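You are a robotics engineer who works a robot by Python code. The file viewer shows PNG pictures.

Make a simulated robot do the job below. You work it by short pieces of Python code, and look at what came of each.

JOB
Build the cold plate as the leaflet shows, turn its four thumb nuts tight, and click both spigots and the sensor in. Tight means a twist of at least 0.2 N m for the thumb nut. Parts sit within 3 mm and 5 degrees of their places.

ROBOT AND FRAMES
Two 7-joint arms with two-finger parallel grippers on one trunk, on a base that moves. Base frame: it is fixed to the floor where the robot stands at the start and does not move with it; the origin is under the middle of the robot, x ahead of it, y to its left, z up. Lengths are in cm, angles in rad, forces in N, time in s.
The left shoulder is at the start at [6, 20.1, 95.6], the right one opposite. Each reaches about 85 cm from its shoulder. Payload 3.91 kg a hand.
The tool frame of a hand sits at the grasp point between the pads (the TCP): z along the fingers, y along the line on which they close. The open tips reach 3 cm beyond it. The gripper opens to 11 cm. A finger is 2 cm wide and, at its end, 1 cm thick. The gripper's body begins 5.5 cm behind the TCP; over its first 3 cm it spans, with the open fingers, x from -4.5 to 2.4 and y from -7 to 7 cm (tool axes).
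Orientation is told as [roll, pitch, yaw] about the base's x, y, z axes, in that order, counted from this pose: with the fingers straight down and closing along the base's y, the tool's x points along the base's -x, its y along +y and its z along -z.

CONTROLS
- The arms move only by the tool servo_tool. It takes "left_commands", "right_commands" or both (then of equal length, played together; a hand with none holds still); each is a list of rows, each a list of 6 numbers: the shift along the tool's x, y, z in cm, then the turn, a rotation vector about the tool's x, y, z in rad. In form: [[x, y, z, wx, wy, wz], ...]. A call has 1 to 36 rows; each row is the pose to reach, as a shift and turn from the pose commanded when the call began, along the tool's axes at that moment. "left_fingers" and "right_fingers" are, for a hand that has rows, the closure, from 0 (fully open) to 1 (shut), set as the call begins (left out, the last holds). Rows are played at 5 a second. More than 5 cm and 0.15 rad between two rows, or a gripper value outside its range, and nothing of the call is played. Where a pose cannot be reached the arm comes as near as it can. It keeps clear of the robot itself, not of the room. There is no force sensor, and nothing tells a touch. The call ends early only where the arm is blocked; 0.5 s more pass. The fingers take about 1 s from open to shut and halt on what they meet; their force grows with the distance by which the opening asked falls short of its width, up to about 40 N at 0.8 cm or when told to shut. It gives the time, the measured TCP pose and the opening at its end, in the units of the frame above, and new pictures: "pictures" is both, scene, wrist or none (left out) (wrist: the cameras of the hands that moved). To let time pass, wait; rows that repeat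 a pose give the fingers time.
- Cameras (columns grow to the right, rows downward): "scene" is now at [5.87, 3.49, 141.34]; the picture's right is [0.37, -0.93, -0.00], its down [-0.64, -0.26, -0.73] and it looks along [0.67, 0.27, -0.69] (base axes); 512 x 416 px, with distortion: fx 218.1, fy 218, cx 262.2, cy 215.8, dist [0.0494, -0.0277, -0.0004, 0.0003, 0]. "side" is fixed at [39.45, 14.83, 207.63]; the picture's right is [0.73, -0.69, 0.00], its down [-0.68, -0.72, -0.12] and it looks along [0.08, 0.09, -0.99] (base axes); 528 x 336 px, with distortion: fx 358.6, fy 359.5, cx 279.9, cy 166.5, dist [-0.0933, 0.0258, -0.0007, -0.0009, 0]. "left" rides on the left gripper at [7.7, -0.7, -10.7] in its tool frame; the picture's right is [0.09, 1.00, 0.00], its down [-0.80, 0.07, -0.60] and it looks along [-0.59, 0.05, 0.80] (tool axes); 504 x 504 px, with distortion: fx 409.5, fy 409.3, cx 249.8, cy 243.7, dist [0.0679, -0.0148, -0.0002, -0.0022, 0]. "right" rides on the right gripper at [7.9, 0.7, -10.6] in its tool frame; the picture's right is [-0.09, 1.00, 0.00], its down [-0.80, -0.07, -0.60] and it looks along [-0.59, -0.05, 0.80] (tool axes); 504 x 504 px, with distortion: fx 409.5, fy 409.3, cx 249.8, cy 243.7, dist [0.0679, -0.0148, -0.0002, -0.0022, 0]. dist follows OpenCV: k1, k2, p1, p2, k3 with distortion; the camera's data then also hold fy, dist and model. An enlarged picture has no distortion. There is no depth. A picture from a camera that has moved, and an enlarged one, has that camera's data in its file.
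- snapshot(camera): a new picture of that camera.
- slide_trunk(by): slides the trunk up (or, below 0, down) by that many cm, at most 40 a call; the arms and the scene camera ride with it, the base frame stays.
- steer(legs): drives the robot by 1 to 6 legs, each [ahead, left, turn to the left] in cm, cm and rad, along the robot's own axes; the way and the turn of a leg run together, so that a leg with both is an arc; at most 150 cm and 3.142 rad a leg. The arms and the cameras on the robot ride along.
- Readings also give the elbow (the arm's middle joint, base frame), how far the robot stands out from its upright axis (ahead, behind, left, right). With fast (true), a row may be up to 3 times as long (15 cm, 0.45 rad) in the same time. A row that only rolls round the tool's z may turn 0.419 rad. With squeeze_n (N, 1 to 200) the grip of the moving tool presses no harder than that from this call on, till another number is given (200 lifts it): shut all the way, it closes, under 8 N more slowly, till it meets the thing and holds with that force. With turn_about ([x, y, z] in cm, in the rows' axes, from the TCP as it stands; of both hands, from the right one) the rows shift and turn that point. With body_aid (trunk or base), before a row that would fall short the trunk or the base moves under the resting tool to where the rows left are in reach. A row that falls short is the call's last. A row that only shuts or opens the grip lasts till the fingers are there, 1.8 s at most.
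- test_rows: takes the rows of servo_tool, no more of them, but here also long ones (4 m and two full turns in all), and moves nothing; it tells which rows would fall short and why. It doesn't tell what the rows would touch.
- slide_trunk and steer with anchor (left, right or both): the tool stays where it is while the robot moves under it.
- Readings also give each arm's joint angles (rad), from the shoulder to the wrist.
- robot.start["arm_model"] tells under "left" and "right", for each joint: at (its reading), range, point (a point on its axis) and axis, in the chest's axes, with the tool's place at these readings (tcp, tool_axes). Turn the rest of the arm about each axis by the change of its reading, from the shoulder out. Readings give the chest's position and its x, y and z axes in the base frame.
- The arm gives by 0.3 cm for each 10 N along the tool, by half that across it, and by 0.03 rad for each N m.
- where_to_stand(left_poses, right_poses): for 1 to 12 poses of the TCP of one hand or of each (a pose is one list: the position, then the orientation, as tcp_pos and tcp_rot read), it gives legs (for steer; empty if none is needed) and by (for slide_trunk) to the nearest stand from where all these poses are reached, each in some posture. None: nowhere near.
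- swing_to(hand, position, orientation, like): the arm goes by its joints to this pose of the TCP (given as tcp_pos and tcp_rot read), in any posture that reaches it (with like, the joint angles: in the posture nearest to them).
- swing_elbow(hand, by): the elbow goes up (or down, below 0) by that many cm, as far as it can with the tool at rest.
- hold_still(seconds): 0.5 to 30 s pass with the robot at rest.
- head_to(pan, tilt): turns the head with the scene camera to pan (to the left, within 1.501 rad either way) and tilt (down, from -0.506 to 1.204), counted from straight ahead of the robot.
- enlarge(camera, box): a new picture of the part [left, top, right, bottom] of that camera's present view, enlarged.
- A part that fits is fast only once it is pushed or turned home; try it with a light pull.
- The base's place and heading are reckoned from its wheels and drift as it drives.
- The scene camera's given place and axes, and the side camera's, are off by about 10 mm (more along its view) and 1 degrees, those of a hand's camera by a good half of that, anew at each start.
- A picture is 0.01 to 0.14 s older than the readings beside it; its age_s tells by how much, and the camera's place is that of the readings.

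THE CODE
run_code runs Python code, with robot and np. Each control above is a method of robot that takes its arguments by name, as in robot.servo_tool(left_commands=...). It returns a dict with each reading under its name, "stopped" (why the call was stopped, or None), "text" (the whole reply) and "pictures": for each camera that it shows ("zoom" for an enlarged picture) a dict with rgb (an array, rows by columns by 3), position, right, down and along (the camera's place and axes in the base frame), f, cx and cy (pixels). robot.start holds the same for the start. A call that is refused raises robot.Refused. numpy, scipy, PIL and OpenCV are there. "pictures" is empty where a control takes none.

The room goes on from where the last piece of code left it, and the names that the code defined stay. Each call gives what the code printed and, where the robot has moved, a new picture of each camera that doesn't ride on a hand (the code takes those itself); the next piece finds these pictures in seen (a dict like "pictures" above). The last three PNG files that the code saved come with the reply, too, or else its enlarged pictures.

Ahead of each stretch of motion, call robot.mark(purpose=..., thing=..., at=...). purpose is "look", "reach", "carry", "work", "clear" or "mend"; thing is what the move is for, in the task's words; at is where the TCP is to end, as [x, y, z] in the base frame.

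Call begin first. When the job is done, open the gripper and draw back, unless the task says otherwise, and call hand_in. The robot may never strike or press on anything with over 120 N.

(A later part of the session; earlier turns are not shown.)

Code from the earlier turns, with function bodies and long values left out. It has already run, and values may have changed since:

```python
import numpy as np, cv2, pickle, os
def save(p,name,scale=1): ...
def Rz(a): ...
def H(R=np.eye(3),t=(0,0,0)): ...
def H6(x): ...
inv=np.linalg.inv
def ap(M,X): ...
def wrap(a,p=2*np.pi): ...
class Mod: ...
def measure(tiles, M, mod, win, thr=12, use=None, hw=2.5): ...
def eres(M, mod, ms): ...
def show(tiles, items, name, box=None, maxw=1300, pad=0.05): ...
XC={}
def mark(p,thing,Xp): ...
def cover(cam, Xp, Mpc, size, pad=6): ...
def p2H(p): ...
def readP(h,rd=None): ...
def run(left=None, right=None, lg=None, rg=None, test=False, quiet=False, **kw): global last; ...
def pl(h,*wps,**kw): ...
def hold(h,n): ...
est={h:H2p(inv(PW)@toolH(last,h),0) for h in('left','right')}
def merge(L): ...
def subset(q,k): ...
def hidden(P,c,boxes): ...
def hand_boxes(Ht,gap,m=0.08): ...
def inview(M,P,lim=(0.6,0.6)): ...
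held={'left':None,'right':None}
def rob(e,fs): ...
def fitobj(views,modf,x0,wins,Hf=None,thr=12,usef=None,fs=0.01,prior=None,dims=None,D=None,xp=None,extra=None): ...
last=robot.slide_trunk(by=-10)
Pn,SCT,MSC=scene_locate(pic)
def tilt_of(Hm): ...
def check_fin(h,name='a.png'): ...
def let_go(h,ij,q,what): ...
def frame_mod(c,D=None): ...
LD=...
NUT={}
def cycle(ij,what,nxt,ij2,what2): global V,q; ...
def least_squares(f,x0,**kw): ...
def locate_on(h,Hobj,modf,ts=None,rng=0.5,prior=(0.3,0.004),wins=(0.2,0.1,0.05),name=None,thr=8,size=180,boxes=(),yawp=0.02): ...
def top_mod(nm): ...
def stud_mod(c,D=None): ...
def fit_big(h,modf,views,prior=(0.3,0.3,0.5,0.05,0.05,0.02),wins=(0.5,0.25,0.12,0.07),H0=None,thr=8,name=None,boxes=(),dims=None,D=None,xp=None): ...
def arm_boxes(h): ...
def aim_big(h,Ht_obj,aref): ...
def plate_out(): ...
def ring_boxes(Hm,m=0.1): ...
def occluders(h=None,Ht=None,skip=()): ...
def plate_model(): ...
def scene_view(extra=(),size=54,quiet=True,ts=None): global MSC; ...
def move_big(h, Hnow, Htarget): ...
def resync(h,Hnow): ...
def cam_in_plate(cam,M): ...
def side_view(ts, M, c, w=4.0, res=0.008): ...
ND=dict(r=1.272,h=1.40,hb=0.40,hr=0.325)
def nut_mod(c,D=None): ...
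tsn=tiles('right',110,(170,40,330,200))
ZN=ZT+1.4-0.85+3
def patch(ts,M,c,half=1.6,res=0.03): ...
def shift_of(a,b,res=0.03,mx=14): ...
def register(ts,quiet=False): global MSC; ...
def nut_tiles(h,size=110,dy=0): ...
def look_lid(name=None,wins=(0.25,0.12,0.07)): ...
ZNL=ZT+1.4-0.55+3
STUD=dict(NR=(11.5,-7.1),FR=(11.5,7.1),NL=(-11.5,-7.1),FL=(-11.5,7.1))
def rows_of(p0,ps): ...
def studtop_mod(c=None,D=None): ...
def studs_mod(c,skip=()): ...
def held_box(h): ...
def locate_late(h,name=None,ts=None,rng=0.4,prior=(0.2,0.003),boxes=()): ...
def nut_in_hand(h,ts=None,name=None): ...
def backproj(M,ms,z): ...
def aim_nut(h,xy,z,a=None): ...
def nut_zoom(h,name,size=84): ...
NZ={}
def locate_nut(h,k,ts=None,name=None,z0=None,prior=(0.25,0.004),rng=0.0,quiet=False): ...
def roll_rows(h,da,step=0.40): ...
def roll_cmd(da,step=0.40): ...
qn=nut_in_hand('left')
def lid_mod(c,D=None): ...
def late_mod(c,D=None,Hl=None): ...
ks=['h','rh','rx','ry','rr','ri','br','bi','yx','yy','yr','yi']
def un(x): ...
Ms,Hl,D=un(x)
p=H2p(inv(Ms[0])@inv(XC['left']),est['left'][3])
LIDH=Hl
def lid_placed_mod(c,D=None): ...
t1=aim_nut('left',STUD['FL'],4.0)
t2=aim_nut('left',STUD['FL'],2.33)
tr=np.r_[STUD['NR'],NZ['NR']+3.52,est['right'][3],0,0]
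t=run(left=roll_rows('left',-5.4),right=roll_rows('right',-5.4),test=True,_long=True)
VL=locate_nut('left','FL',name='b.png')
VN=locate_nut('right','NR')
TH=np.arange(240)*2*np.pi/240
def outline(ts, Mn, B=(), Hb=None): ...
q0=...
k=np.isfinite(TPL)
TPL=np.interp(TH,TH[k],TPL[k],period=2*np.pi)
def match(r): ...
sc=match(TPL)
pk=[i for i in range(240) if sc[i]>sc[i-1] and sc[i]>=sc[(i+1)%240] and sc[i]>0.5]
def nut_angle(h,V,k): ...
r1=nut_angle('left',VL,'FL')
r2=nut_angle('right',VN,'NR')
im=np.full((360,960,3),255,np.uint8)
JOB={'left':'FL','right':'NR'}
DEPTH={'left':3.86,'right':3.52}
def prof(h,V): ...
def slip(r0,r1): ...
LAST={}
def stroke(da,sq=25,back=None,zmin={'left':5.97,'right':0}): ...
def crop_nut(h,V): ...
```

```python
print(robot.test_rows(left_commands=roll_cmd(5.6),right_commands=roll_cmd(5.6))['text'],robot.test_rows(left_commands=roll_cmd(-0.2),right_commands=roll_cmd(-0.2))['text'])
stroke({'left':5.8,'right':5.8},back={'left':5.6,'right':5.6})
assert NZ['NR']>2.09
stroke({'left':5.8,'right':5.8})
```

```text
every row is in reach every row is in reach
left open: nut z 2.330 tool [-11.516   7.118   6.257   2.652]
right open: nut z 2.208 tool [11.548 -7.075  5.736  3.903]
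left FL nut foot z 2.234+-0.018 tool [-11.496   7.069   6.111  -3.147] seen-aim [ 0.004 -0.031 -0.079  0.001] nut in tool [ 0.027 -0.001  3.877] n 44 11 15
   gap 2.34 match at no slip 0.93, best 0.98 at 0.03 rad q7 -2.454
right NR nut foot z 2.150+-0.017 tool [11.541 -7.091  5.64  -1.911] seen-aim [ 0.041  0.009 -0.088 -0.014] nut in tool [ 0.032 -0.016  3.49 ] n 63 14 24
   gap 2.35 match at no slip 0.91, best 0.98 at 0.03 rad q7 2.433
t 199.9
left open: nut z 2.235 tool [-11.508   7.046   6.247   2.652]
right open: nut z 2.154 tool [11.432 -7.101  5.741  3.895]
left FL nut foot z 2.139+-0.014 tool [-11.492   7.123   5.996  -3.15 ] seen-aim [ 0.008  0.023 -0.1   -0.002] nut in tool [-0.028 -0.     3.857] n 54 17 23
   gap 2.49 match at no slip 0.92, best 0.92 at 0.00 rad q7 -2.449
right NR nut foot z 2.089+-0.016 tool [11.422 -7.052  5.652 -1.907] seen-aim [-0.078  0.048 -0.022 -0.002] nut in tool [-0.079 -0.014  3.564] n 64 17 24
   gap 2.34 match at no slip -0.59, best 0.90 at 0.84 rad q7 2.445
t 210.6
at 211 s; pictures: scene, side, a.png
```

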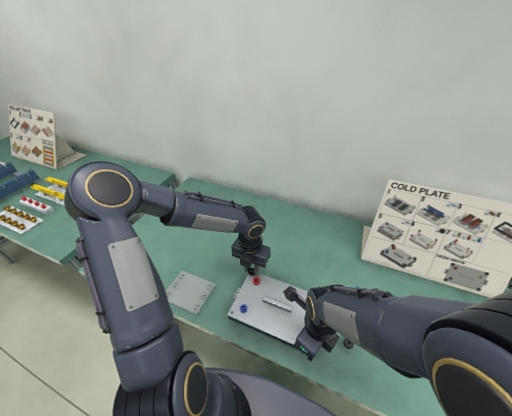

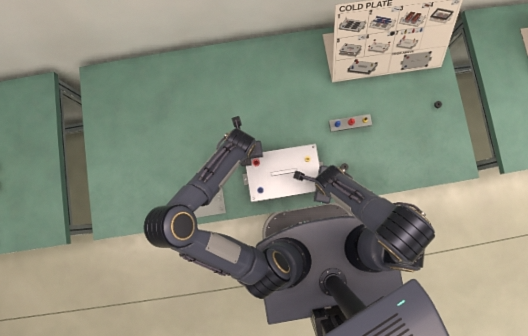

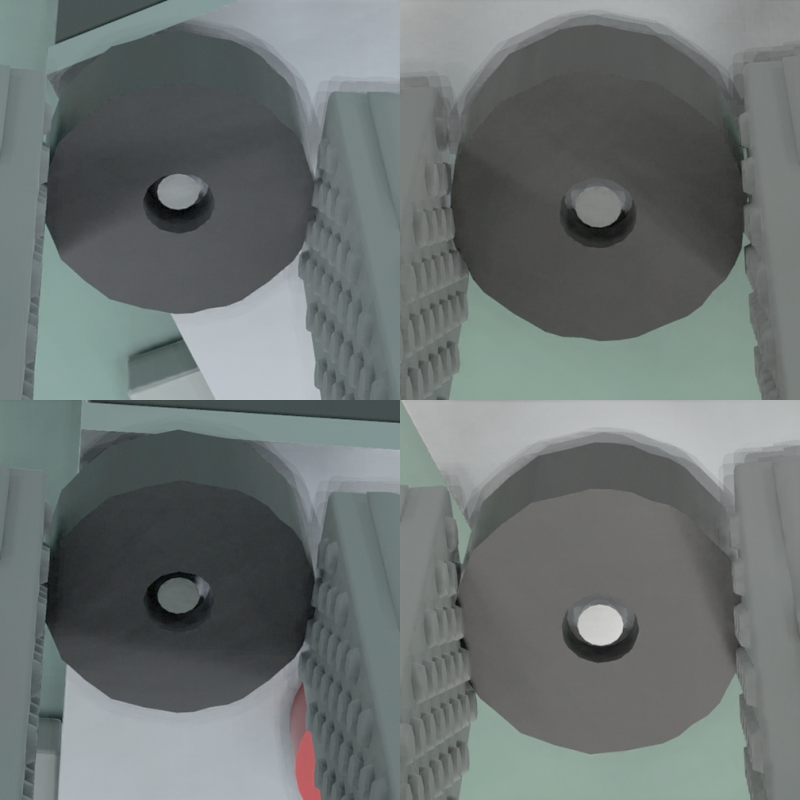

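```python
def dense_yaw(h,V):
    m=Mod().rect(0,0,LD['L'],LD['Wd'],LD['h'],1,'lum',(200,130),'out',0).done(); m=merge([(LIDH,m,'')]); T_=V['T']; c=(T_@XC[h])[:3,3]
    B=hand_boxes(T_,last[h+'_finger_gap'],0.2)+[(H(t=(*STUD[k],2.0)),(-1.45,-1.45,0),(1.45,1.45,1.6)) for k in STUD]
    m=subset(m,inview(V['M'],m.P,(0.56,0.56))&~hidden(m.P,c,B)); ms=measure(V['ts'],V['M'],m,0.06,6); Xi=inv(XC[h])
    s=least_squares(lambda x:np.r_[rob(eres(Xi@inv(T_@H6(np.r_[x[:3],0,0,x[3]])),m,ms),0.006),x[:3]/0.05],np.zeros(4))
    return V['p'][3]-s.x[3]
yR=dense_yaw('right',LAST['right']); print('lag of the wrist while slipping',yR-est['right'][3], 'reading',readP('right')[3]-est['right'][3])
rA=prof('right',LAST['right'])
print(robot.test_rows(right_commands=roll_cmd(-0.6))['text'])
mark('work','thumb nuts',est['right'])
run(left=hold('left',1),right=hold('right',1),lg=3.4,rg=0,squeeze_n=200,quiet=True)
run(left=roll_rows('left',5.8),right=roll_rows('right',-0.6,0.12),_long=True)
V=locate_nut('right','NR'); LAST['right']=V; print(slip(rA,prof('right',V))[0]); yR2=dense_yaw('right',V); print('lag',yR2-est['right'][3])
VL=locate_nut('left','FL')
save(crop_nut('right',V),'a.png')
```

```text
lag of the wrist while slipping -0.0051830335754399215 reading -0.007083788608335029
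every row is in reach
left t=215.5 aim [-11.5     7.1     6.095   2.652] read-aim [-0.134  0.113  0.016  0.006  0.002 -0.003] gap 3.38 q [-0.51, 0.597, -0.628, 1.929, -0.023, 0.698, 2.639] chest z 104.44
right t=215.5 aim [11.5   -7.1    5.674 -2.505] read-aim [-0.05   0.01   0.117  0.006  0.005 -0.002] gap 2.41 q [-1.37, 0.785, -0.805, 2.204, 0.468, 0.625, 2.754] chest z 104.44
right NR nut foot z 2.089+-0.015 tool [11.527 -7.117  5.707 -2.498] seen-aim [ 0.027 -0.017  0.033  0.007] nut in tool [ 0.032 -0.028  3.618] n 47 18 24
match at no slip -0.47, best 0.92 at 0.24 rad
lag 0.009874582708404578
left FL nut foot z 2.141+-0.013 tool [-11.614   7.129   6.043   2.655] seen-aim [-0.114  0.029 -0.052  0.003] nut in tool [0.031 0.126 3.901] n 68 22 24
at 215 s; pictures: scene, side, a.png
```

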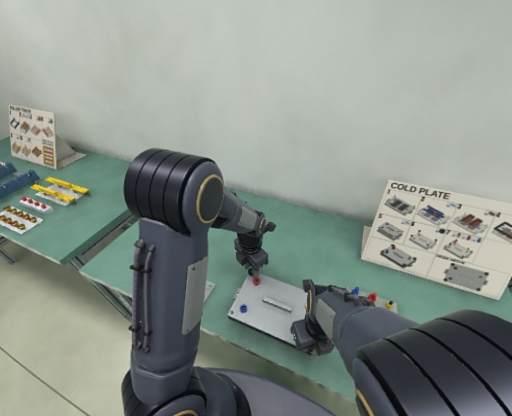

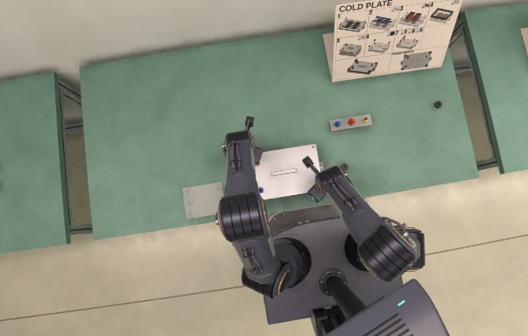

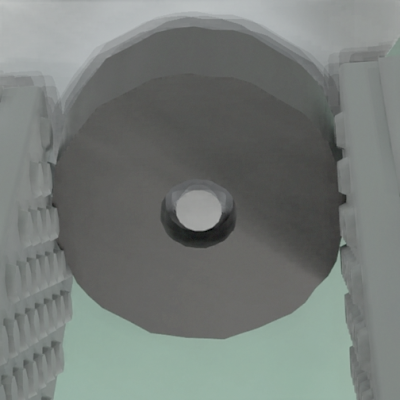

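```python
est['left']=VL['p'].copy(); est['left'][4:]=0
tl=np.r_[STUD['FL'],6.0,est['left'][3],0,0]
rB=prof('right',V); rd0=readP('right')[3]; q70=last['right_joint angles']
run(left=[tl]*3,right=hold('right',3),lg=0,rg=3.6,squeeze_n=200,quiet=True)
V2=locate_nut('right','NR'); y3=dense_yaw('right',V2); print('spring-back',yR2-y3,'reading',rd0-readP('right')[3],np.array(q70)-last['right_joint angles'],'gap',last['right_finger_gap'],last['left_finger_gap'])
print('nut after release',slip(rB,prof('right',V2))[0])
VL=locate_nut('left','FL'); rL=prof('left',VL); LAST['left0']=VL
ts=cover('scene',[(*STUD['NR'],1),(*STUD['NR'],4)],MSC,30); show(ts,[],'a.png',maxw=600)
```

```text
right NR nut foot z 2.081+-0.017 tool [11.502 -7.178  5.704 -2.506] seen-aim [ 0.002 -0.078  0.03  -0.001] nut in tool [0.064 0.029 3.624] n 62 17 24
spring-back 0.009153030956116304 reading 0.009001000000416592 [ 0.004 -0.002  0.001  0.    -0.003 -0.003 -0.009] gap 3.64 2.4
nut after release match at no slip 0.90, best 0.90 at 0.00 rad
left FL nut foot z 2.140+-0.013 tool [-11.479   7.114   5.982   2.653] seen-aim [ 0.021  0.014 -0.018 -0.003] nut in tool [-0.019  0.002  3.842] n 54 21 24
at 216 s; pictures: scene, side, a.png
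```

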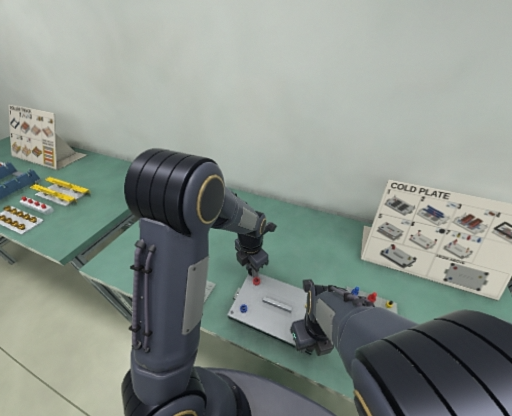

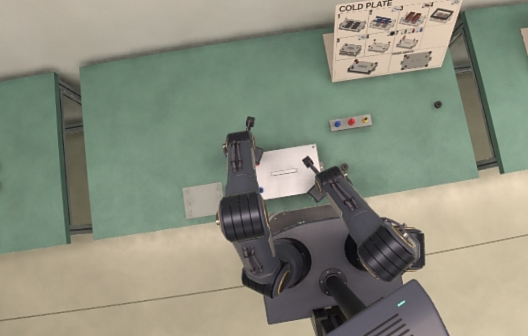

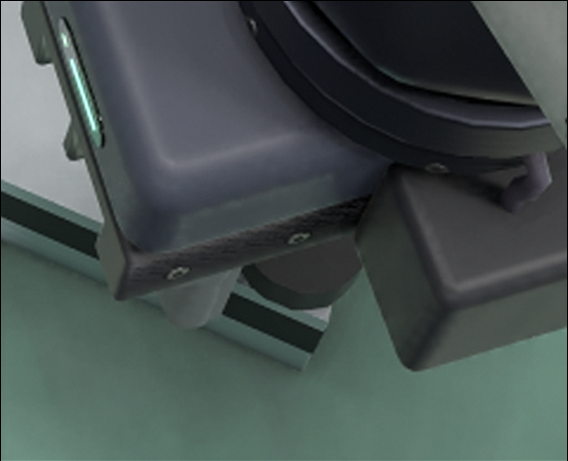

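```python
DONE={'NR':2.08}
est['right']=V2['p'].copy(); est['right'][4:]=readP('right')[4:]
N=NUT['N3']; e=est['right']
pr=pl('right',([e[0],e[1],11.5,e[3]],12,2.5),([N[0]-1,N[1]-0.5,11,0.8],20,3),([N[0],N[1],6,0.85],10),wmax=0.72)
def tight_rows(h,da,slow=1.6):
    a=roll_rows(h,-(da-slow)); a=a[:-1]; n=int(np.ceil((da+a[-1][3]-est[h][3])/0.2))
    return a+[a[-1]+np.r_[0,0,0,(est[h][3]-da-a[-1][3])*f,0,0] for f in np.linspace(0,1,n+1)[1:]]
pf=tight_rows('left',5.9); print(len(pr),len(pf),np.diff(np.array(pf)[:,3]))
t=run(left=pf,right=pr,test=True,_long=True); assert 'every row' in t['text']
mark('work','second thumb nut',est['left'])
run(left=pf,right=pr,_long=True)
VL=locate_nut('left','FL',z0=2.08); LAST['left']=VL; rL2=prof('left',VL); print(slip(rL,rL2)[0]); yL=dense_yaw('left',VL); print('lag',yL-est['left'][3])
save(np.hstack([crop_nut('left',LAST['left0']),crop_nut('left',VL)]),'a.png')
est['right'][4:]=readP('right')[4:]
VR=locate_on('right',H(t=N),nut_mod,ts=nut_tiles('right',110,-60),prior=(0.25,0.002),yawp=0.002,wins=(0.15,0.08,0.05),thr=4,rng=0.7)
```

```text
29 20 [-0.391 -0.391 -0.391 -0.391 -0.391 -0.391 -0.391 -0.391 -0.391 -0.391 -0.199 -0.199 -0.199 -0.199 -0.199 -0.199 -0.199 -0.199 -0.199]
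test: every row is in reach
left t=223.3 aim [-11.5     7.1     6.     -3.245] read-aim [-0.142  0.071  0.191  0.002  0.013  0.003] gap 2.31 q [0.489, 0.606, 0.668, 1.934, -0.915, 0.984, -2.522] chest z 104.43
right t=223.3 aim [59.85 15.85  6.    0.85] read-aim [-0.203 -0.005  0.051 -0.003 -0.001 -0.003] gap 3.64 q [0.372, 0.74, -0.278, 1.169, -0.122, 1.065, -1.356] chest z 104.43
left FL nut foot z 2.084+-0.015 tool [-11.477   7.089   6.08   -3.243] seen-aim [ 0.023 -0.011  0.08   0.002] nut in tool [0.005 0.011 3.996] n 49 16 23
match at no slip 0.12, best 0.85 at 0.10 rad
lag 0.0018230530176657211
right seen [59.495 15.802  5.876  0.85  -0.001 -0.003] seen-aim [-0.355 -0.048 -0.124 -0.    -0.     0.   ] n 81/93 med 0.008 sd [0.017 0.012 0.034]
at 223 s; pictures: scene, side, a.png
```

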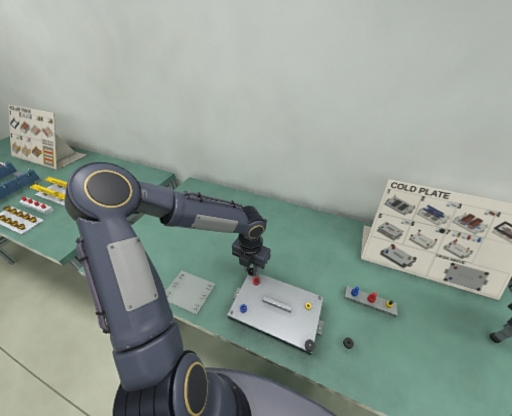

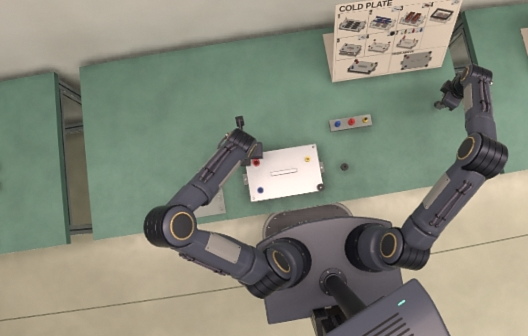

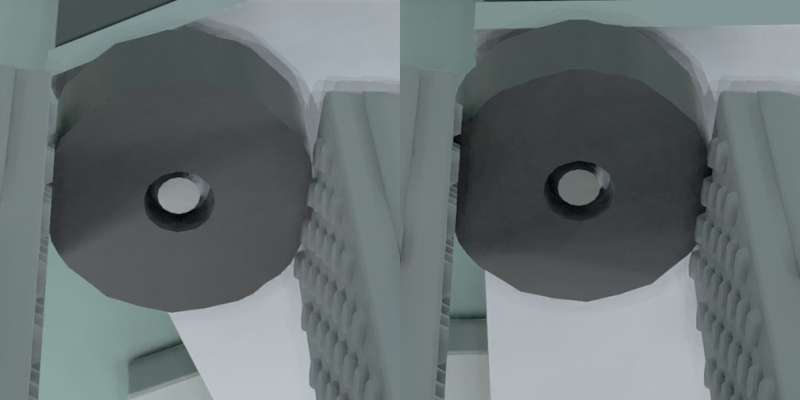

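```python
def clean(r,lim=0.03):
    r=r.copy(); r[np.abs(r)>lim]=np.nan; return r
def full_outline(ts,Mn,B=(),Hb=None):
    r=outline(ts,Mn,B,Hb); c=inv(Mn)[:3,3]; d=np.arctan2(c[1],c[0]); r[np.abs(np.abs(wrap(TH-d))-1.4)<0.3]=np.nan; return r
def corr(a,b):
    sc=np.zeros(240)
    for i in range(240):
        x=np.roll(a,i); k=np.isfinite(x)&np.isfinite(b)
        if k.sum()>40: sc[i]=np.corrcoef(x[k],b[k])[0,1]
    pk=sorted([i for i in range(240) if sc[i]>sc[i-1] and sc[i]>=sc[(i+1)%240]],key=lambda i:-sc[i])[:3]
    return pk[0],[(round(float(TH[i]),2),round(float(sc[i]),2)) for i in pk]
T1=full_outline(tsn,q0['H']); T2=full_outline(V2['ts'],V2['M']@H(t=(*STUD['NR'],V2['z']))); T3=full_outline(VR['ts'],VR['M']@H(t=NUT['N3']))
i2,o=corr(T2,T1); print('same nut',o); i3,o=corr(T3,T1); print('other nut',o)
import warnings; warnings.simplefilter('ignore')
TPL=np.nanmean([T1,np.roll(T2,i2)],0); print(np.isfinite(TPL).sum(),corr(T3,TPL)[1])
print('before',corr(TPL,clean(rL))[1],'after',corr(TPL,clean(rL2))[1],'direct',corr(clean(rL),clean(rL2))[1])
im=np.full((600,960,3),255,np.uint8)
for j,r_ in enumerate((T1,np.roll(T2,i2),np.roll(T3,i3),rL,rL2)):
    for i in range(240):
        if np.isfinite(r_[i]): cv2.circle(im,(i*4,int(60+120*j-r_[i]*1500)),2,(0,0,0),-1)
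save(im,'a.png')
```

```text
same nut [(3.56, 0.95), (5.63, 0.63), (4.58, 0.62)]
other nut [(3.38, 0.96), (5.47, 0.72), (2.33, 0.69)]
230 [(3.38, 0.94), (5.47, 0.72), (2.33, 0.68)]
before [(5.16, 0.86), (0.99, 0.79), (4.11, 0.76)] after [(1.1, 0.97), (0.05, 0.74), (5.29, 0.73)] direct [(0.1, 0.85), (0.63, 0.8), (3.27, 0.79)]
at 223 s; pictures: a.png
```

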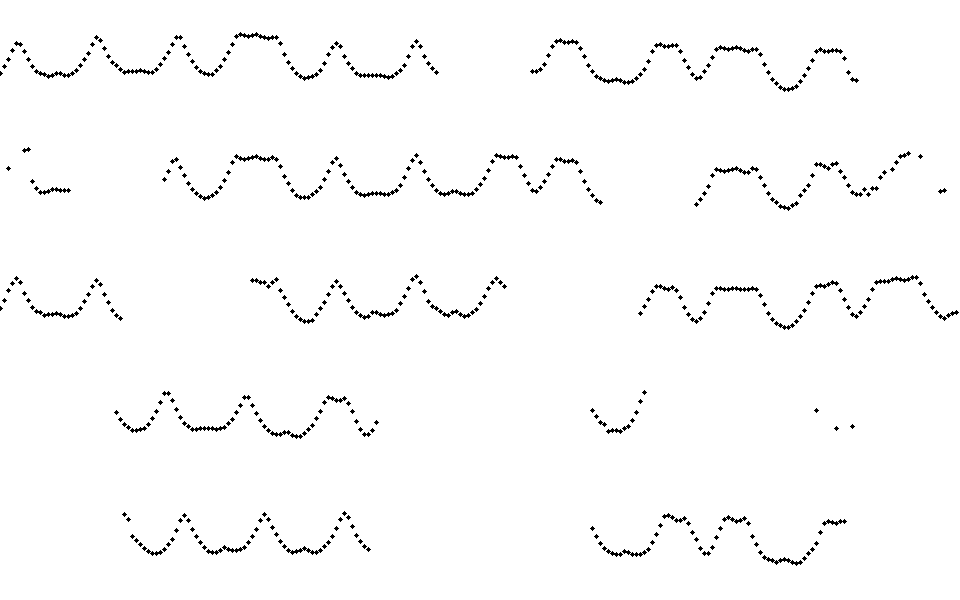

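```python
TPL=np.nanmean([T1,np.roll(T2,i2),np.roll(T3,i3)],0)
def angle_in_world(h,V,k):
    Hn=H(t=(*STUD[k],V['z'])); r=clean(full_outline(V['ts'],V['M']@Hn,hand_boxes(V['T'],last[h+'_finger_gap'],0.2),Hn)); i,o=corr(TPL,r); return o
print('gripped',angle_in_world('left',VL,'FL'))
q70=np.array(last['left_joint angles']); rd0=readP('left')[3]
est['right']=VR['p'].copy()
mark('reach','third thumb nut',(N[0],N[1],ZN))
pr=pl('right',([N[0],N[1],ZN,0.85],6))
run(left=hold('left',len(pr)),right=pr,lg=3.5,quiet=True)
V2=locate_nut('left','FL',z0=2.08); print('spring-back',yL-dense_yaw('left',V2),'reading',rd0-readP('left')[3],q70-last['left_joint angles'],'open',angle_in_world('left',V2,'FL'))
VR=locate_on('right',H(t=N),nut_mod,ts=nut_tiles('right'),prior=(0.2,0.002),yawp=0.002,wins=(0.15,0.08,0.05),thr=4,rng=0.4)
show(V2['ts'],[],'a.png',maxw=900)
```

```text
gripped [(4.14, 0.98), (3.09, 0.73), (2.04, 0.71)]
left FL nut foot z 2.089+-0.013 tool [-11.39    7.03    6.025  -3.253] seen-aim [ 0.11  -0.07   0.025 -0.008] nut in tool [ 0.056 -0.096  3.936] n 67 22 23
spring-back 0.010672224195690916 reading 0.012004500213004032 [-0.007  0.002 -0.004 -0.003 -0.004  0.007  0.014] open [(4.14, 0.98), (3.09, 0.68), (2.04, 0.67)]
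right seen [59.91  15.883  2.253  0.85  -0.    -0.   ] seen-aim [ 0.06   0.033 -0.027 -0.    -0.    -0.   ] n 79/93 med 0.008 sd [0.015 0.006 0.028]
at 225 s; pictures: scene, side, a.png
```

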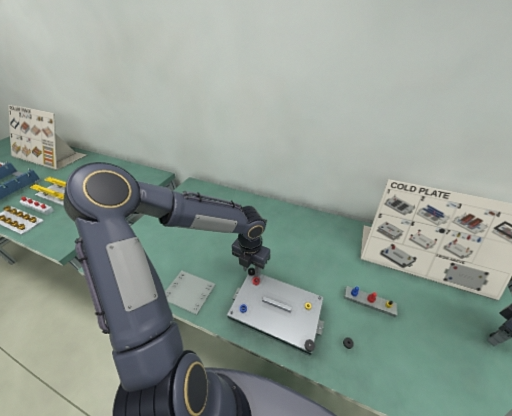

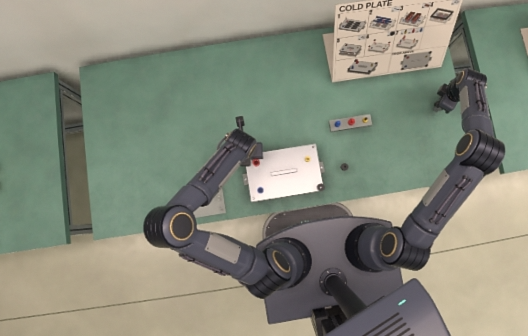

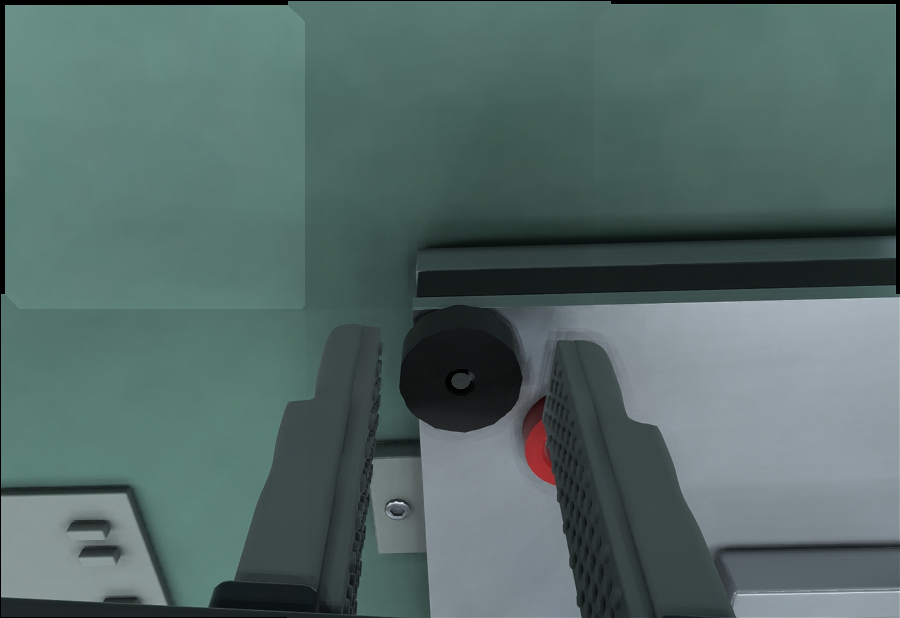

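```python
DONE={'NR':2.085,'FL':2.085}
est['right']=VR['p'].copy(); est['left']=V2['p'].copy(); est['left'][4:]=readP('left')[4:]
N3=NUT['N3']; N=NUT['N1']; e=est['left']
pf=pl('left',([e[0],e[1],11.5,e[3]],12,2.5),([N[0]-0.5,N[1],11,-0.75],20,3),([N[0],N[1],6,-0.7],10),wmax=0.72)
pr=[np.r_[N3[:2],ZN,0.85,0,0]]
t=run(left=pf,right=pr,test=True,_long=True); assert 'every row' in t['text']
mark('reach','fourth thumb nut',(N[0],N[1],ZNL))
run(left=pf,right=pr,rg=0,squeeze_n=200,_long=True)
held['right']=('N3',inv(p2H(est['right']))@H(t=N3)); qn=nut_in_hand('right'); held['right']=('N3',H(held['right'][1][:3,:3],qn['H'][:3,3]))
est['left'][4:]=readP('left')[4:]
VL=locate_on('left',H(t=N),nut_mod,ts=nut_tiles('left',110,-70),prior=(0.25,0.002),yawp=0.002,wins=(0.15,0.08,0.05),thr=4,rng=0.7)
est['left']=VL['p'].copy()
run(left=pl('left',([N[0],N[1],ZNL-0.05,-0.7],6)))
VL=locate_on('left',H(t=N),nut_mod,ts=nut_tiles('left'),prior=(0.2,0.002),yawp=0.002,wins=(0.15,0.08,0.05),thr=4,rng=0.4,name='a.png')
```

```text
test: every row is in reach
left t=230.3 aim [21.495 -1.211  6.    -0.7  ] read-aim [ 0.044  0.241  0.201  0.002  0.004 -0.001] gap 3.53 q [-0.674, 0.908, 0.227, 1.707, -0.534, 0.887, 0.552] chest z 104.41
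right t=230.3 aim [59.85 15.85  2.28  0.85] read-aim [ 0.115  0.009 -0.119 -0.003 -0.003 -0.003] gap 2.42 q [0.401, 0.801, -0.269, 1.171, -0.117, 0.998, -1.361] chest z 104.41
nut in tool [ 0.045 -0.035  3.528] axis [-0.001  0.009 -1.   ] moved [ 0.057 -0.003  0.022  0.006 -0.007] [61] med 0.008
left seen [21.582 -0.975  6.003 -0.7    0.004 -0.001] seen-aim [ 0.087  0.236  0.003  0.     0.    -0.   ] n 81/94 med 0.008 sd [0.019 0.013 0.034]
left t=231.5 aim [21.495 -1.211  2.53  -0.7  ] read-aim [-0.152 -0.125  0.151  0.002  0.004  0.001] gap 3.53 q [-0.679, 0.972, 0.192, 1.731, -0.567, 0.796, 0.578] chest z 104.41
left seen [21.405 -1.192  2.51  -0.7    0.     0.   ] seen-aim [-0.089  0.019 -0.02  -0.     0.     0.   ] n 74/94 med 0.007 sd [0.018 0.006 0.028]
at 232 s; pictures: scene, side, a.png
```

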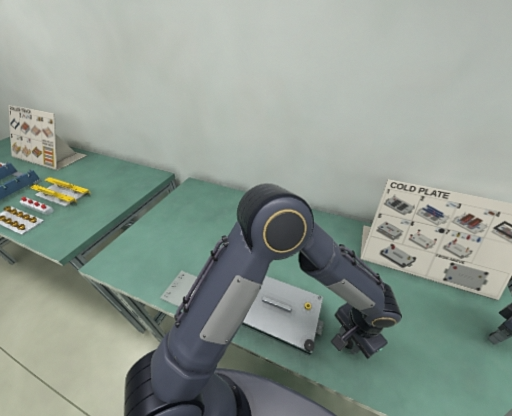

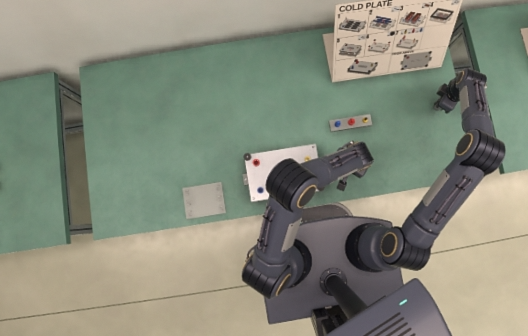

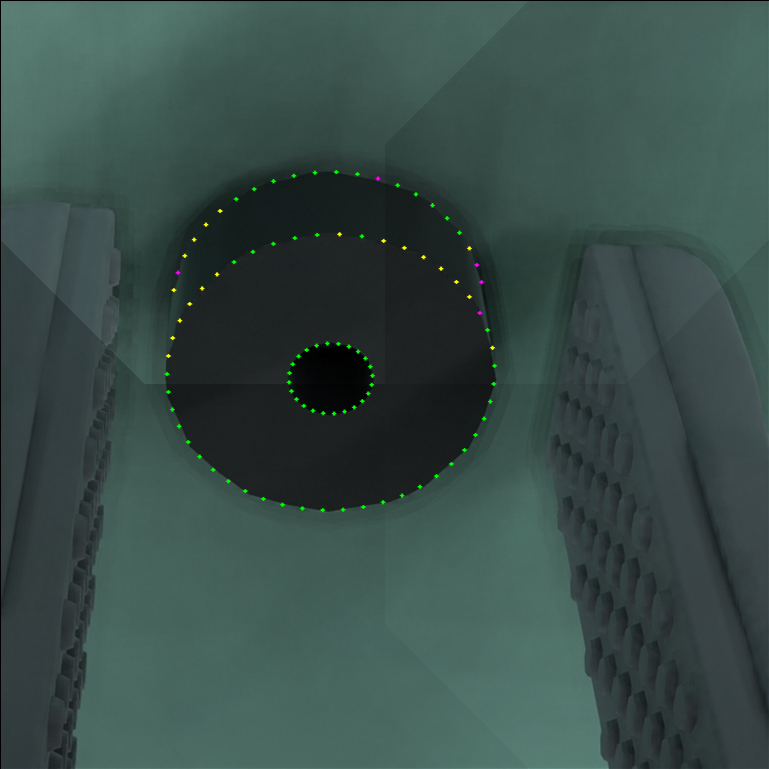

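```python
est['left']=VL['p'].copy()
run(left=[np.r_[N[:2],ZNL-0.05,-0.7,0,0]],lg=0,squeeze_n=200)
held['left']=('N1',inv(p2H(est['left']))@H(t=N)); qn=nut_in_hand('left'); held['left']=('N1',H(held['left'][1][:3,:3],qn['H'][:3,3])); LOOSE=[]
for h in est: est[h][4:]=readP(h)[4:]
aLw,aRw=3.0,4.15
for h,k,a,z in(('left','NL',aLw,6.2),('right','FR',aRw,5.9)):
    e=est[h]; ps=[np.r_[e[:2],11,e[3],0,0]]+[np.r_[e[:2]+(np.array(STUD[k])-e[:2])*f,11,e[3]+(a-e[3])*f,0,0] for f in(0.33,0.66,1)]+[np.r_[STUD[k],z,a-d,0,0] for d in np.linspace(0,6.7,8)]
    print(h,robot.test_rows(**{h+'_commands':rows_of(e,ps)})['text'])
e=est['left']
pf=pl('left',([e[0],e[1],11.5,e[3]+0.15],12,3),([-10.5,-6.8,12,aLw-0.1],16,2.5),([*STUD['NL'],3.43+3.8+3.0,aLw],8),wmax=0.72)
e=est['right']
pr=pl('right',([e[0],e[1],12,e[3]+0.1],12,3),([12.5,7.2,13,aRw-0.1],20,2.5),([*STUD['FR'],3.43+3.55+3.8,aRw],8),wmax=0.72)
pr=hold('right',max(0,len(pf)-len(pr)+2))+pr; print(len(pf),len(pr))
t=run(left=pf,right=pr,test=True,_long=True); assert 'every row' in t['text']
n=max(len(pf),len(pr)); A_=np.array(pf+[pf[-1]]*(n-len(pf)));B_=np.array(pr+[pr[-1]]*(n-len(pr))); print('nearest',np.linalg.norm((A_-B_)[:,:2],axis=1).min())
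mark('carry','third and fourth thumb nut',(*STUD['FR'],6.0))
run(left=pf,right=pr,_long=True)
for h in est: est[h][4:]=readP(h)[4:]
VL=locate_late('left','a.png',rng=0.5); ql_=nut_in_hand('left'); print('nut at',(VL['T']@ql_['H'])[:3,3])
VR=locate_late('right','b.png',rng=0.5); qr_=nut_in_hand('right'); print('nut at',(VR['T']@qr_['H'])[:3,3])
```

```text
left t=232.3 aim [21.495 -1.211  2.53  -0.7  ] read-aim [-0.106 -0.069  0.101  0.004  0.001  0.002] gap 2.44 q [-0.684, 0.974, 0.19, 1.728, -0.567, 0.799, 0.581] chest z 104.41
nut in tool [ 0.016 -0.003  3.844] axis [ 0.003 -0.006 -1.   ] moved [-0.009 -0.014 -0.044  0.006  0.003] [65] med 0.006
left every row is in reach
right right hand would fall short: row 8, 9, 10, 11, 12 (row 8: the arm would meet the other arm; short by 0.0 cm and 0.07 rad; the last pose is in reach with the trunk moved by -5.0 cm; with body_aid the robot looks for a place from which the rows are in reach)
30 32
test: every row is in reach
nearest 27.030353308826726
left t=239.9 aim [-11.5   -7.1   10.23   3.  ] read-aim [-0.071 -0.169  0.171  0.001  0.005  0.   ] gap 2.4 q [-1.384, 0.349, -1.445, 2.377, -0.014, 0.698, 2.958] chest z 104.43
right t=239.9 aim [11.5   7.1  10.78  4.15] read-aim [ 0.153  0.062 -0.209 -0.002 -0.002 -0.   ] gap 2.42 q [-0.019, 0.799, 0.707, 1.735, -0.86, 1.169, -3.012] chest z 104.43
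left seen [-11.503  -7.266  10.375   3.002   0.006   0.001] seen-aim [-0.003 -0.166  0.145  0.002  0.001  0.001] n 49/51 med 0.001 sd [0.017 0.016 0.019]
nut in tool [ 0.002 -0.001  3.872] axis [-0.006 -0.008 -1.   ] moved [ 0.008  0.012 -0.029  0.001  0.01 ] [56] med 0.007
nut at [-11.529  -7.257   6.503]
right seen [11.672  7.182 10.702  4.149 -0.004  0.001] seen-aim [ 0.172  0.082 -0.078 -0.001 -0.002  0.001] n 35/36 med 0.003 sd [0.025 0.017 0.021]
nut in tool [ 0.037 -0.037  3.542] axis [-0.001  0.01  -1.   ] moved [-0.005  0.007 -0.014  0.007 -0.007] [61] med 0.007
nut at [11.625  7.185  7.16 ]
at 240 s; pictures: scene, side, a.png, b.png
```

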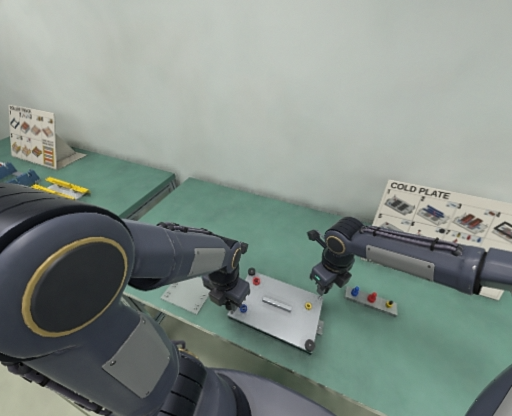

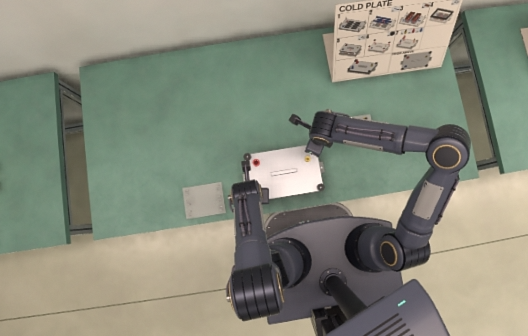

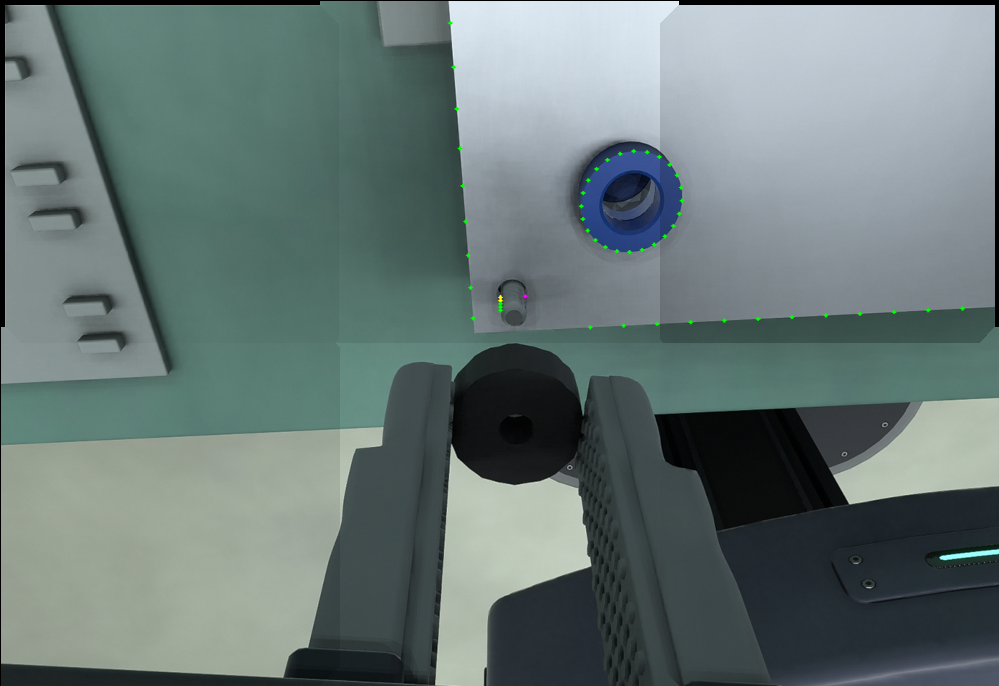

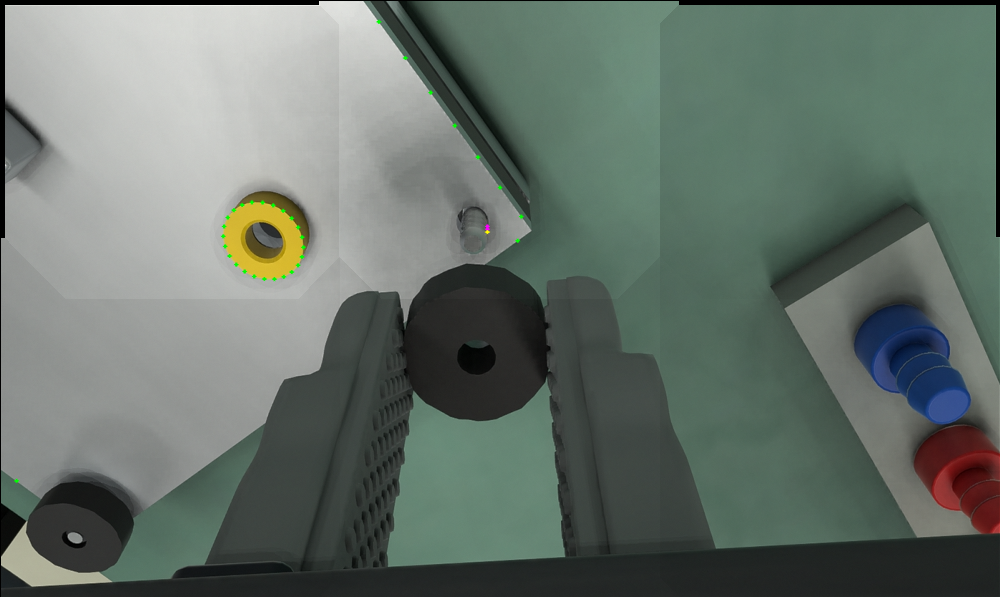

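```python
JOB={'left':'NL','right':'FR'}
R_={}
for h,V_,q_,a in(('left',VL,ql_,2.85),('right',VR,qr_,3.98)):
    est[h]=V_['p'].copy(); held[h]=(held[h][0],H(held[h][1][:3,:3],q_['H'][:3,3]))
    R_[h]=pl(h,(aim_nut(h,STUD[JOB[h]],4.2,a),5,0.3),(aim_nut(h,STUD[JOB[h]],2.33,a),2.2),acc=14)
t=run(**R_,test=True); assert 'every row' in t['text']
mark('work','third and fourth thumb nut',R_['right'][-1])
run(**R_)
for h in est:
    V=locate_nut(h,JOB[h],z0=2.5); NZ[JOB[h]]=V['z']; LAST[h+'0']=V; print(angle_in_world(h,V,JOB[h]))
for da in (6.5,6.7,6.9): print(da,robot.test_rows(left_commands=roll_cmd(-da),right_commands=roll_cmd(-da))['text'])
save(np.hstack([crop_nut(h,LAST[h+'0']) for h in est]),'a.png')
```

```text
test: every row is in reach
left t=242.1 aim [-11.5    -7.103   6.202   2.85 ] read-aim [-0.042  0.073  0.289  0.002 -0.003  0.001] gap 2.39 q [-1.059, 0.459, -1.183, 2.416, 0.157, 0.517, 2.634] chest z 104.5
right t=242.1 aim [11.552  7.103  5.872  3.98 ] read-aim [-0.067  0.004  0.179  0.001 -0.001 -0.003] gap 2.42 q [-0.042, 0.871, 0.616, 1.765, -0.916, 1.058, -2.812] chest z 104.5
left NL nut foot z 2.460+-0.015 tool [-11.478  -7.043   6.465   2.85 ] seen-aim [ 0.021  0.06   0.263 -0.   ] nut in tool [-0.067 -0.005  4.005] n 50 39 9
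[(3.32, 0.95), (2.25, 0.74), (0.18, 0.67)]
right FR nut foot z 2.529+-0.020 tool [11.539  7.108  6.112  3.973] seen-aim [-0.013  0.005  0.24  -0.007] nut in tool [ 0.02  -0.018  3.583] n 59 18 10
[(6.02, 0.88), (1.83, 0.68), (0.79, 0.58)]
6.5 every row is in reach
6.7 every row is in reach
6.9 every row is in reach
at 242 s; pictures: scene, side, a.png
```

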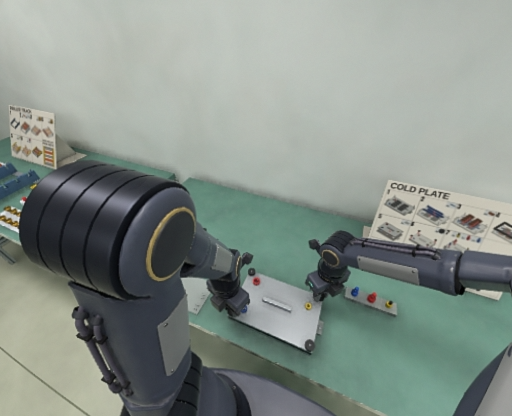

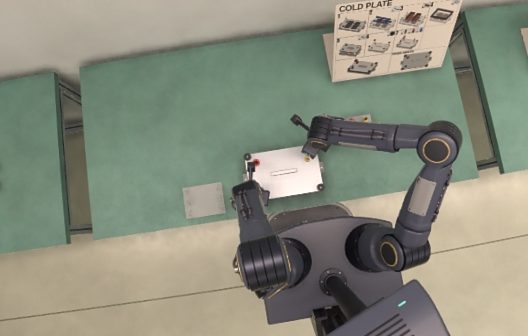

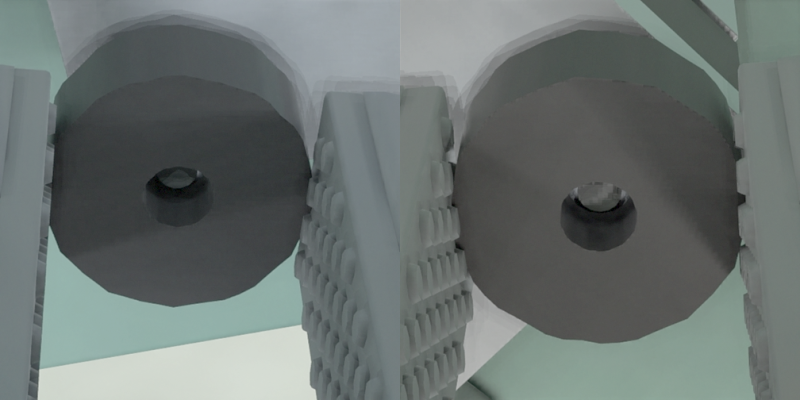

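```python
A0={'NL':3.32,'FR':6.02}; TOT={'NL':0,'FR':0}
def report(h,V):
    k=JOB[h]; o=angle_in_world(h,V,k); print('   angle',o,'expected without slip %.2f'%((A0[k]-TOT[k])%(2*np.pi)),'gap',last[h+'_finger_gap'],'q',last[h+'_joint angles'])
run(left=roll_rows('left',-6.7),right=roll_rows('right',-6.7),_long=True,quiet=True)
for h in est:
    TOT[JOB[h]]+=6.7; V=locate_nut(h,JOB[h],z0=2.4); NZ[JOB[h]]=V['z']; report(h,V)
held['left']=held['right']=None
def stroke(da,sq=40,lastone=False,zmin={'left':6.0,'right':0}):
    hs=list(da); kw=lambda f:{h:f(h) for h in hs}
    mark('work','thumb nuts',est[hs[0]])
    run(**kw(lambda h:hold(h,1)),**{h[0]+'g':3.4 for h in hs},quiet=True)
    run(**kw(lambda h:roll_rows(h,da[h])),_long=True,quiet=True)
    T_={}
    for h in hs:
        V=locate_nut(h,JOB[h],quiet=True); est[h]=V['p'].copy(); est[h][4:]=0; print(h,'open: nut z %.3f'%V['z'],'tool',V['p'][:4])
        assert np.abs(V['p']-V['aim'])[:3].max()<0.3
        T_[h]=np.r_[STUD[JOB[h]],max(V['z']+DEPTH[h],zmin[h]),est[h][3],0,0]; NZ[JOB[h]]=V['z']
    run(**kw(lambda h:[T_[h]]*3),**{h[0]+'g':0 for h in hs},squeeze_n=sq,quiet=True)
    run(**kw(lambda h:tight_rows(h,da[h]) if lastone else roll_rows(h,-da[h])),_long=True,quiet=True)
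    for h in hs:
        TOT[JOB[h]]+=da[h]; V=locate_nut(h,JOB[h],z0=NZ[JOB[h]]-0.1*da[h]/6.28); LAST[h]=V; NZ[JOB[h]]=V['z']; report(h,V)
    save(np.hstack([crop_nut(h,LAST[h]) for h in hs]),'a.png'); print('t',last['clock'])
assert max(NZ['NL'],NZ['FR'])<2.46
stroke({'left':6.7,'right':6.7},sq=25)
```

```text
left NL nut foot z 2.358+-0.012 tool [-11.458  -7.06    6.345  -3.847] seen-aim [0.042 0.043 0.143 0.003] nut in tool [-0.063 -0.005  3.988] n 50 41 11
   angle [(2.91, 0.92), (1.83, 0.72), (6.02, 0.67)] expected without slip 2.90 gap 2.39 q [0.738, 0.305, 0.86, 2.419, -0.89, 0.773, -3.018]
right FR nut foot z 2.393+-0.022 tool [11.549  7.048  5.898 -2.718] seen-aim [-0.003 -0.055  0.026  0.002] nut in tool [ 0.066 -0.02   3.505] n 47 12 12
   angle [(5.58, 0.96), (1.41, 0.73), (3.48, 0.63)] expected without slip 5.60 gap 2.4 q [-1.1, 1.005, -0.899, 1.768, 0.553, 0.862, 2.742]
left open: nut z 2.361 tool [-11.408  -7.079   6.305   2.852]
right open: nut z 2.423 tool [11.715  7.077  5.774  3.975]
left NL nut foot z 2.247+-0.013 tool [-11.498  -7.098   6.085  -3.848] seen-aim [ 0.002  0.002 -0.136  0.   ] nut in tool [-0.003  0.003  3.838] n 49 41 14
   angle [(2.51, 0.95), (3.56, 0.71), (4.61, 0.71)] expected without slip 2.49 gap 2.45 q [0.74, 0.314, 0.86, 2.421, -0.904, 0.778, -3.007]
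right FR nut foot z 2.288+-0.021 tool [11.519  7.108  5.827 -2.725] seen-aim [ 0.019  0.008 -0.116 -0.   ] nut in tool [ 0.002 -0.026  3.54 ] n 49 12 15
   angle [(5.18, 0.77), (3.12, 0.63), (0.45, 0.56)] expected without slip 5.19 gap 2.43 q [-1.101, 1.009, -0.897, 1.761, 0.543, 0.867, 2.763]
t 257.9
at 258 s; pictures: scene, side, a.png
```

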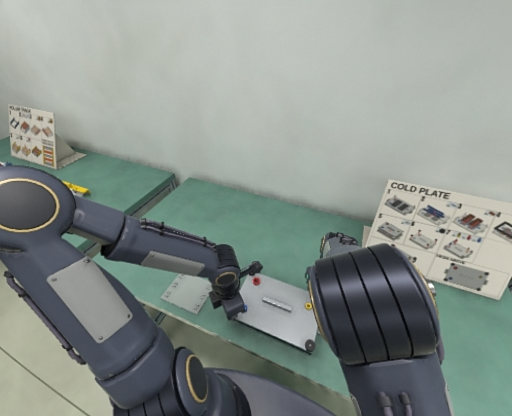

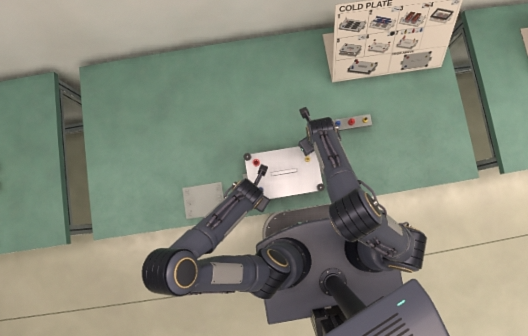

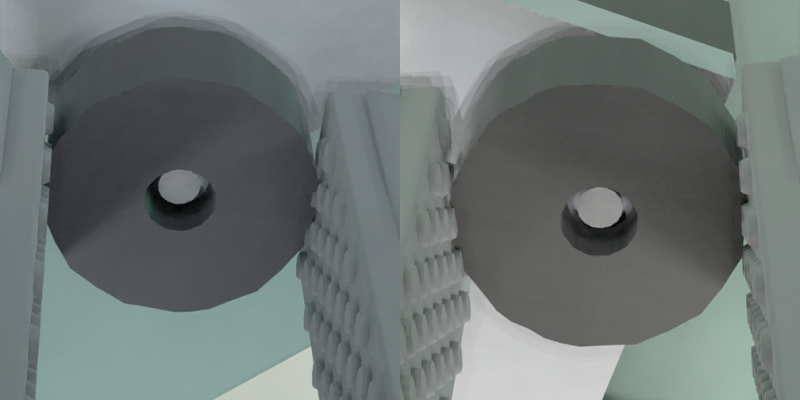

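```python
stroke({'left':6.7,'right':6.7},sq=25)
_rr=roll_rows
def roll_rows(h,da,step=0.40): return _rr(h,da+(0.12 if (h=='left' and da>0) else 0),step)
stroke({'left':6.7,'right':6.7},sq=200,lastone=True,zmin={'left':5.98,'right':0})
roll_rows=_rr
Y={h:dense_yaw(h,LAST[h]) for h in est}; print({h:Y[h]-est[h][3] for h in est})
```

```text
left open: nut z 2.260 tool [-11.518  -7.095   6.171   2.848]
right open: nut z 2.300 tool [11.444  7.052  5.941  3.975]
left NL nut foot z 2.150+-0.013 tool [-11.497  -7.1     6.021  -3.85 ] seen-aim [ 0.003 -0.    -0.099  0.002] nut in tool [-0.007 -0.004  3.871] n 48 41 20
   angle [(2.07, 0.88), (4.16, 0.71), (0.5, 0.65)] expected without slip 2.07 gap 2.38 q [0.737, 0.311, 0.848, 2.423, -0.902, 0.763, -3.018]
right FR nut foot z 2.180+-0.018 tool [11.532  7.091  5.736 -2.727] seen-aim [ 0.032 -0.009 -0.083 -0.002] nut in tool [ 0.018 -0.022  3.556] n 49 11 21
   angle [(4.74, 0.96), (3.69, 0.76), (2.64, 0.72)] expected without slip 4.77 gap 2.4 q [-1.096, 1.007, -0.892, 1.765, 0.548, 0.86, 2.761]
t 269.3
left open: nut z 2.156 tool [-11.468  -7.083   6.122   2.969]
right open: nut z 2.191 tool [11.487  7.16   5.871  3.973]
left NL nut foot z 2.061+-0.013 tool [-11.521  -7.132   6.01   -3.715] seen-aim [-0.021 -0.032 -0.006  0.015] nut in tool [0.041 0.001 3.949] n 50 40 24
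   angle [(2.36, 0.95), (4.42, 0.75), (3.4, 0.74)] expected without slip 1.65 gap 2.46 q [0.41, 0.248, 0.478, 2.421, -0.782, 0.681, -2.998]
right FR nut foot z 2.103+-0.017 tool [11.523  7.107  5.655 -2.716] seen-aim [ 0.023  0.007 -0.056  0.011] nut in tool [ 0.    -0.025  3.552] n 51 11 24
   angle [(5.0, 0.92), (2.91, 0.75), (3.95, 0.63)] expected without slip 4.35 gap 2.45 q [-1.103, 1.011, -0.892, 1.772, 0.546, 0.845, 2.751]
t 281.9
{'left': np.float64(0.01612920275458496), 'right': np.float64(0.01536182502811645)}
at 282 s; pictures: scene, side, a.png
```

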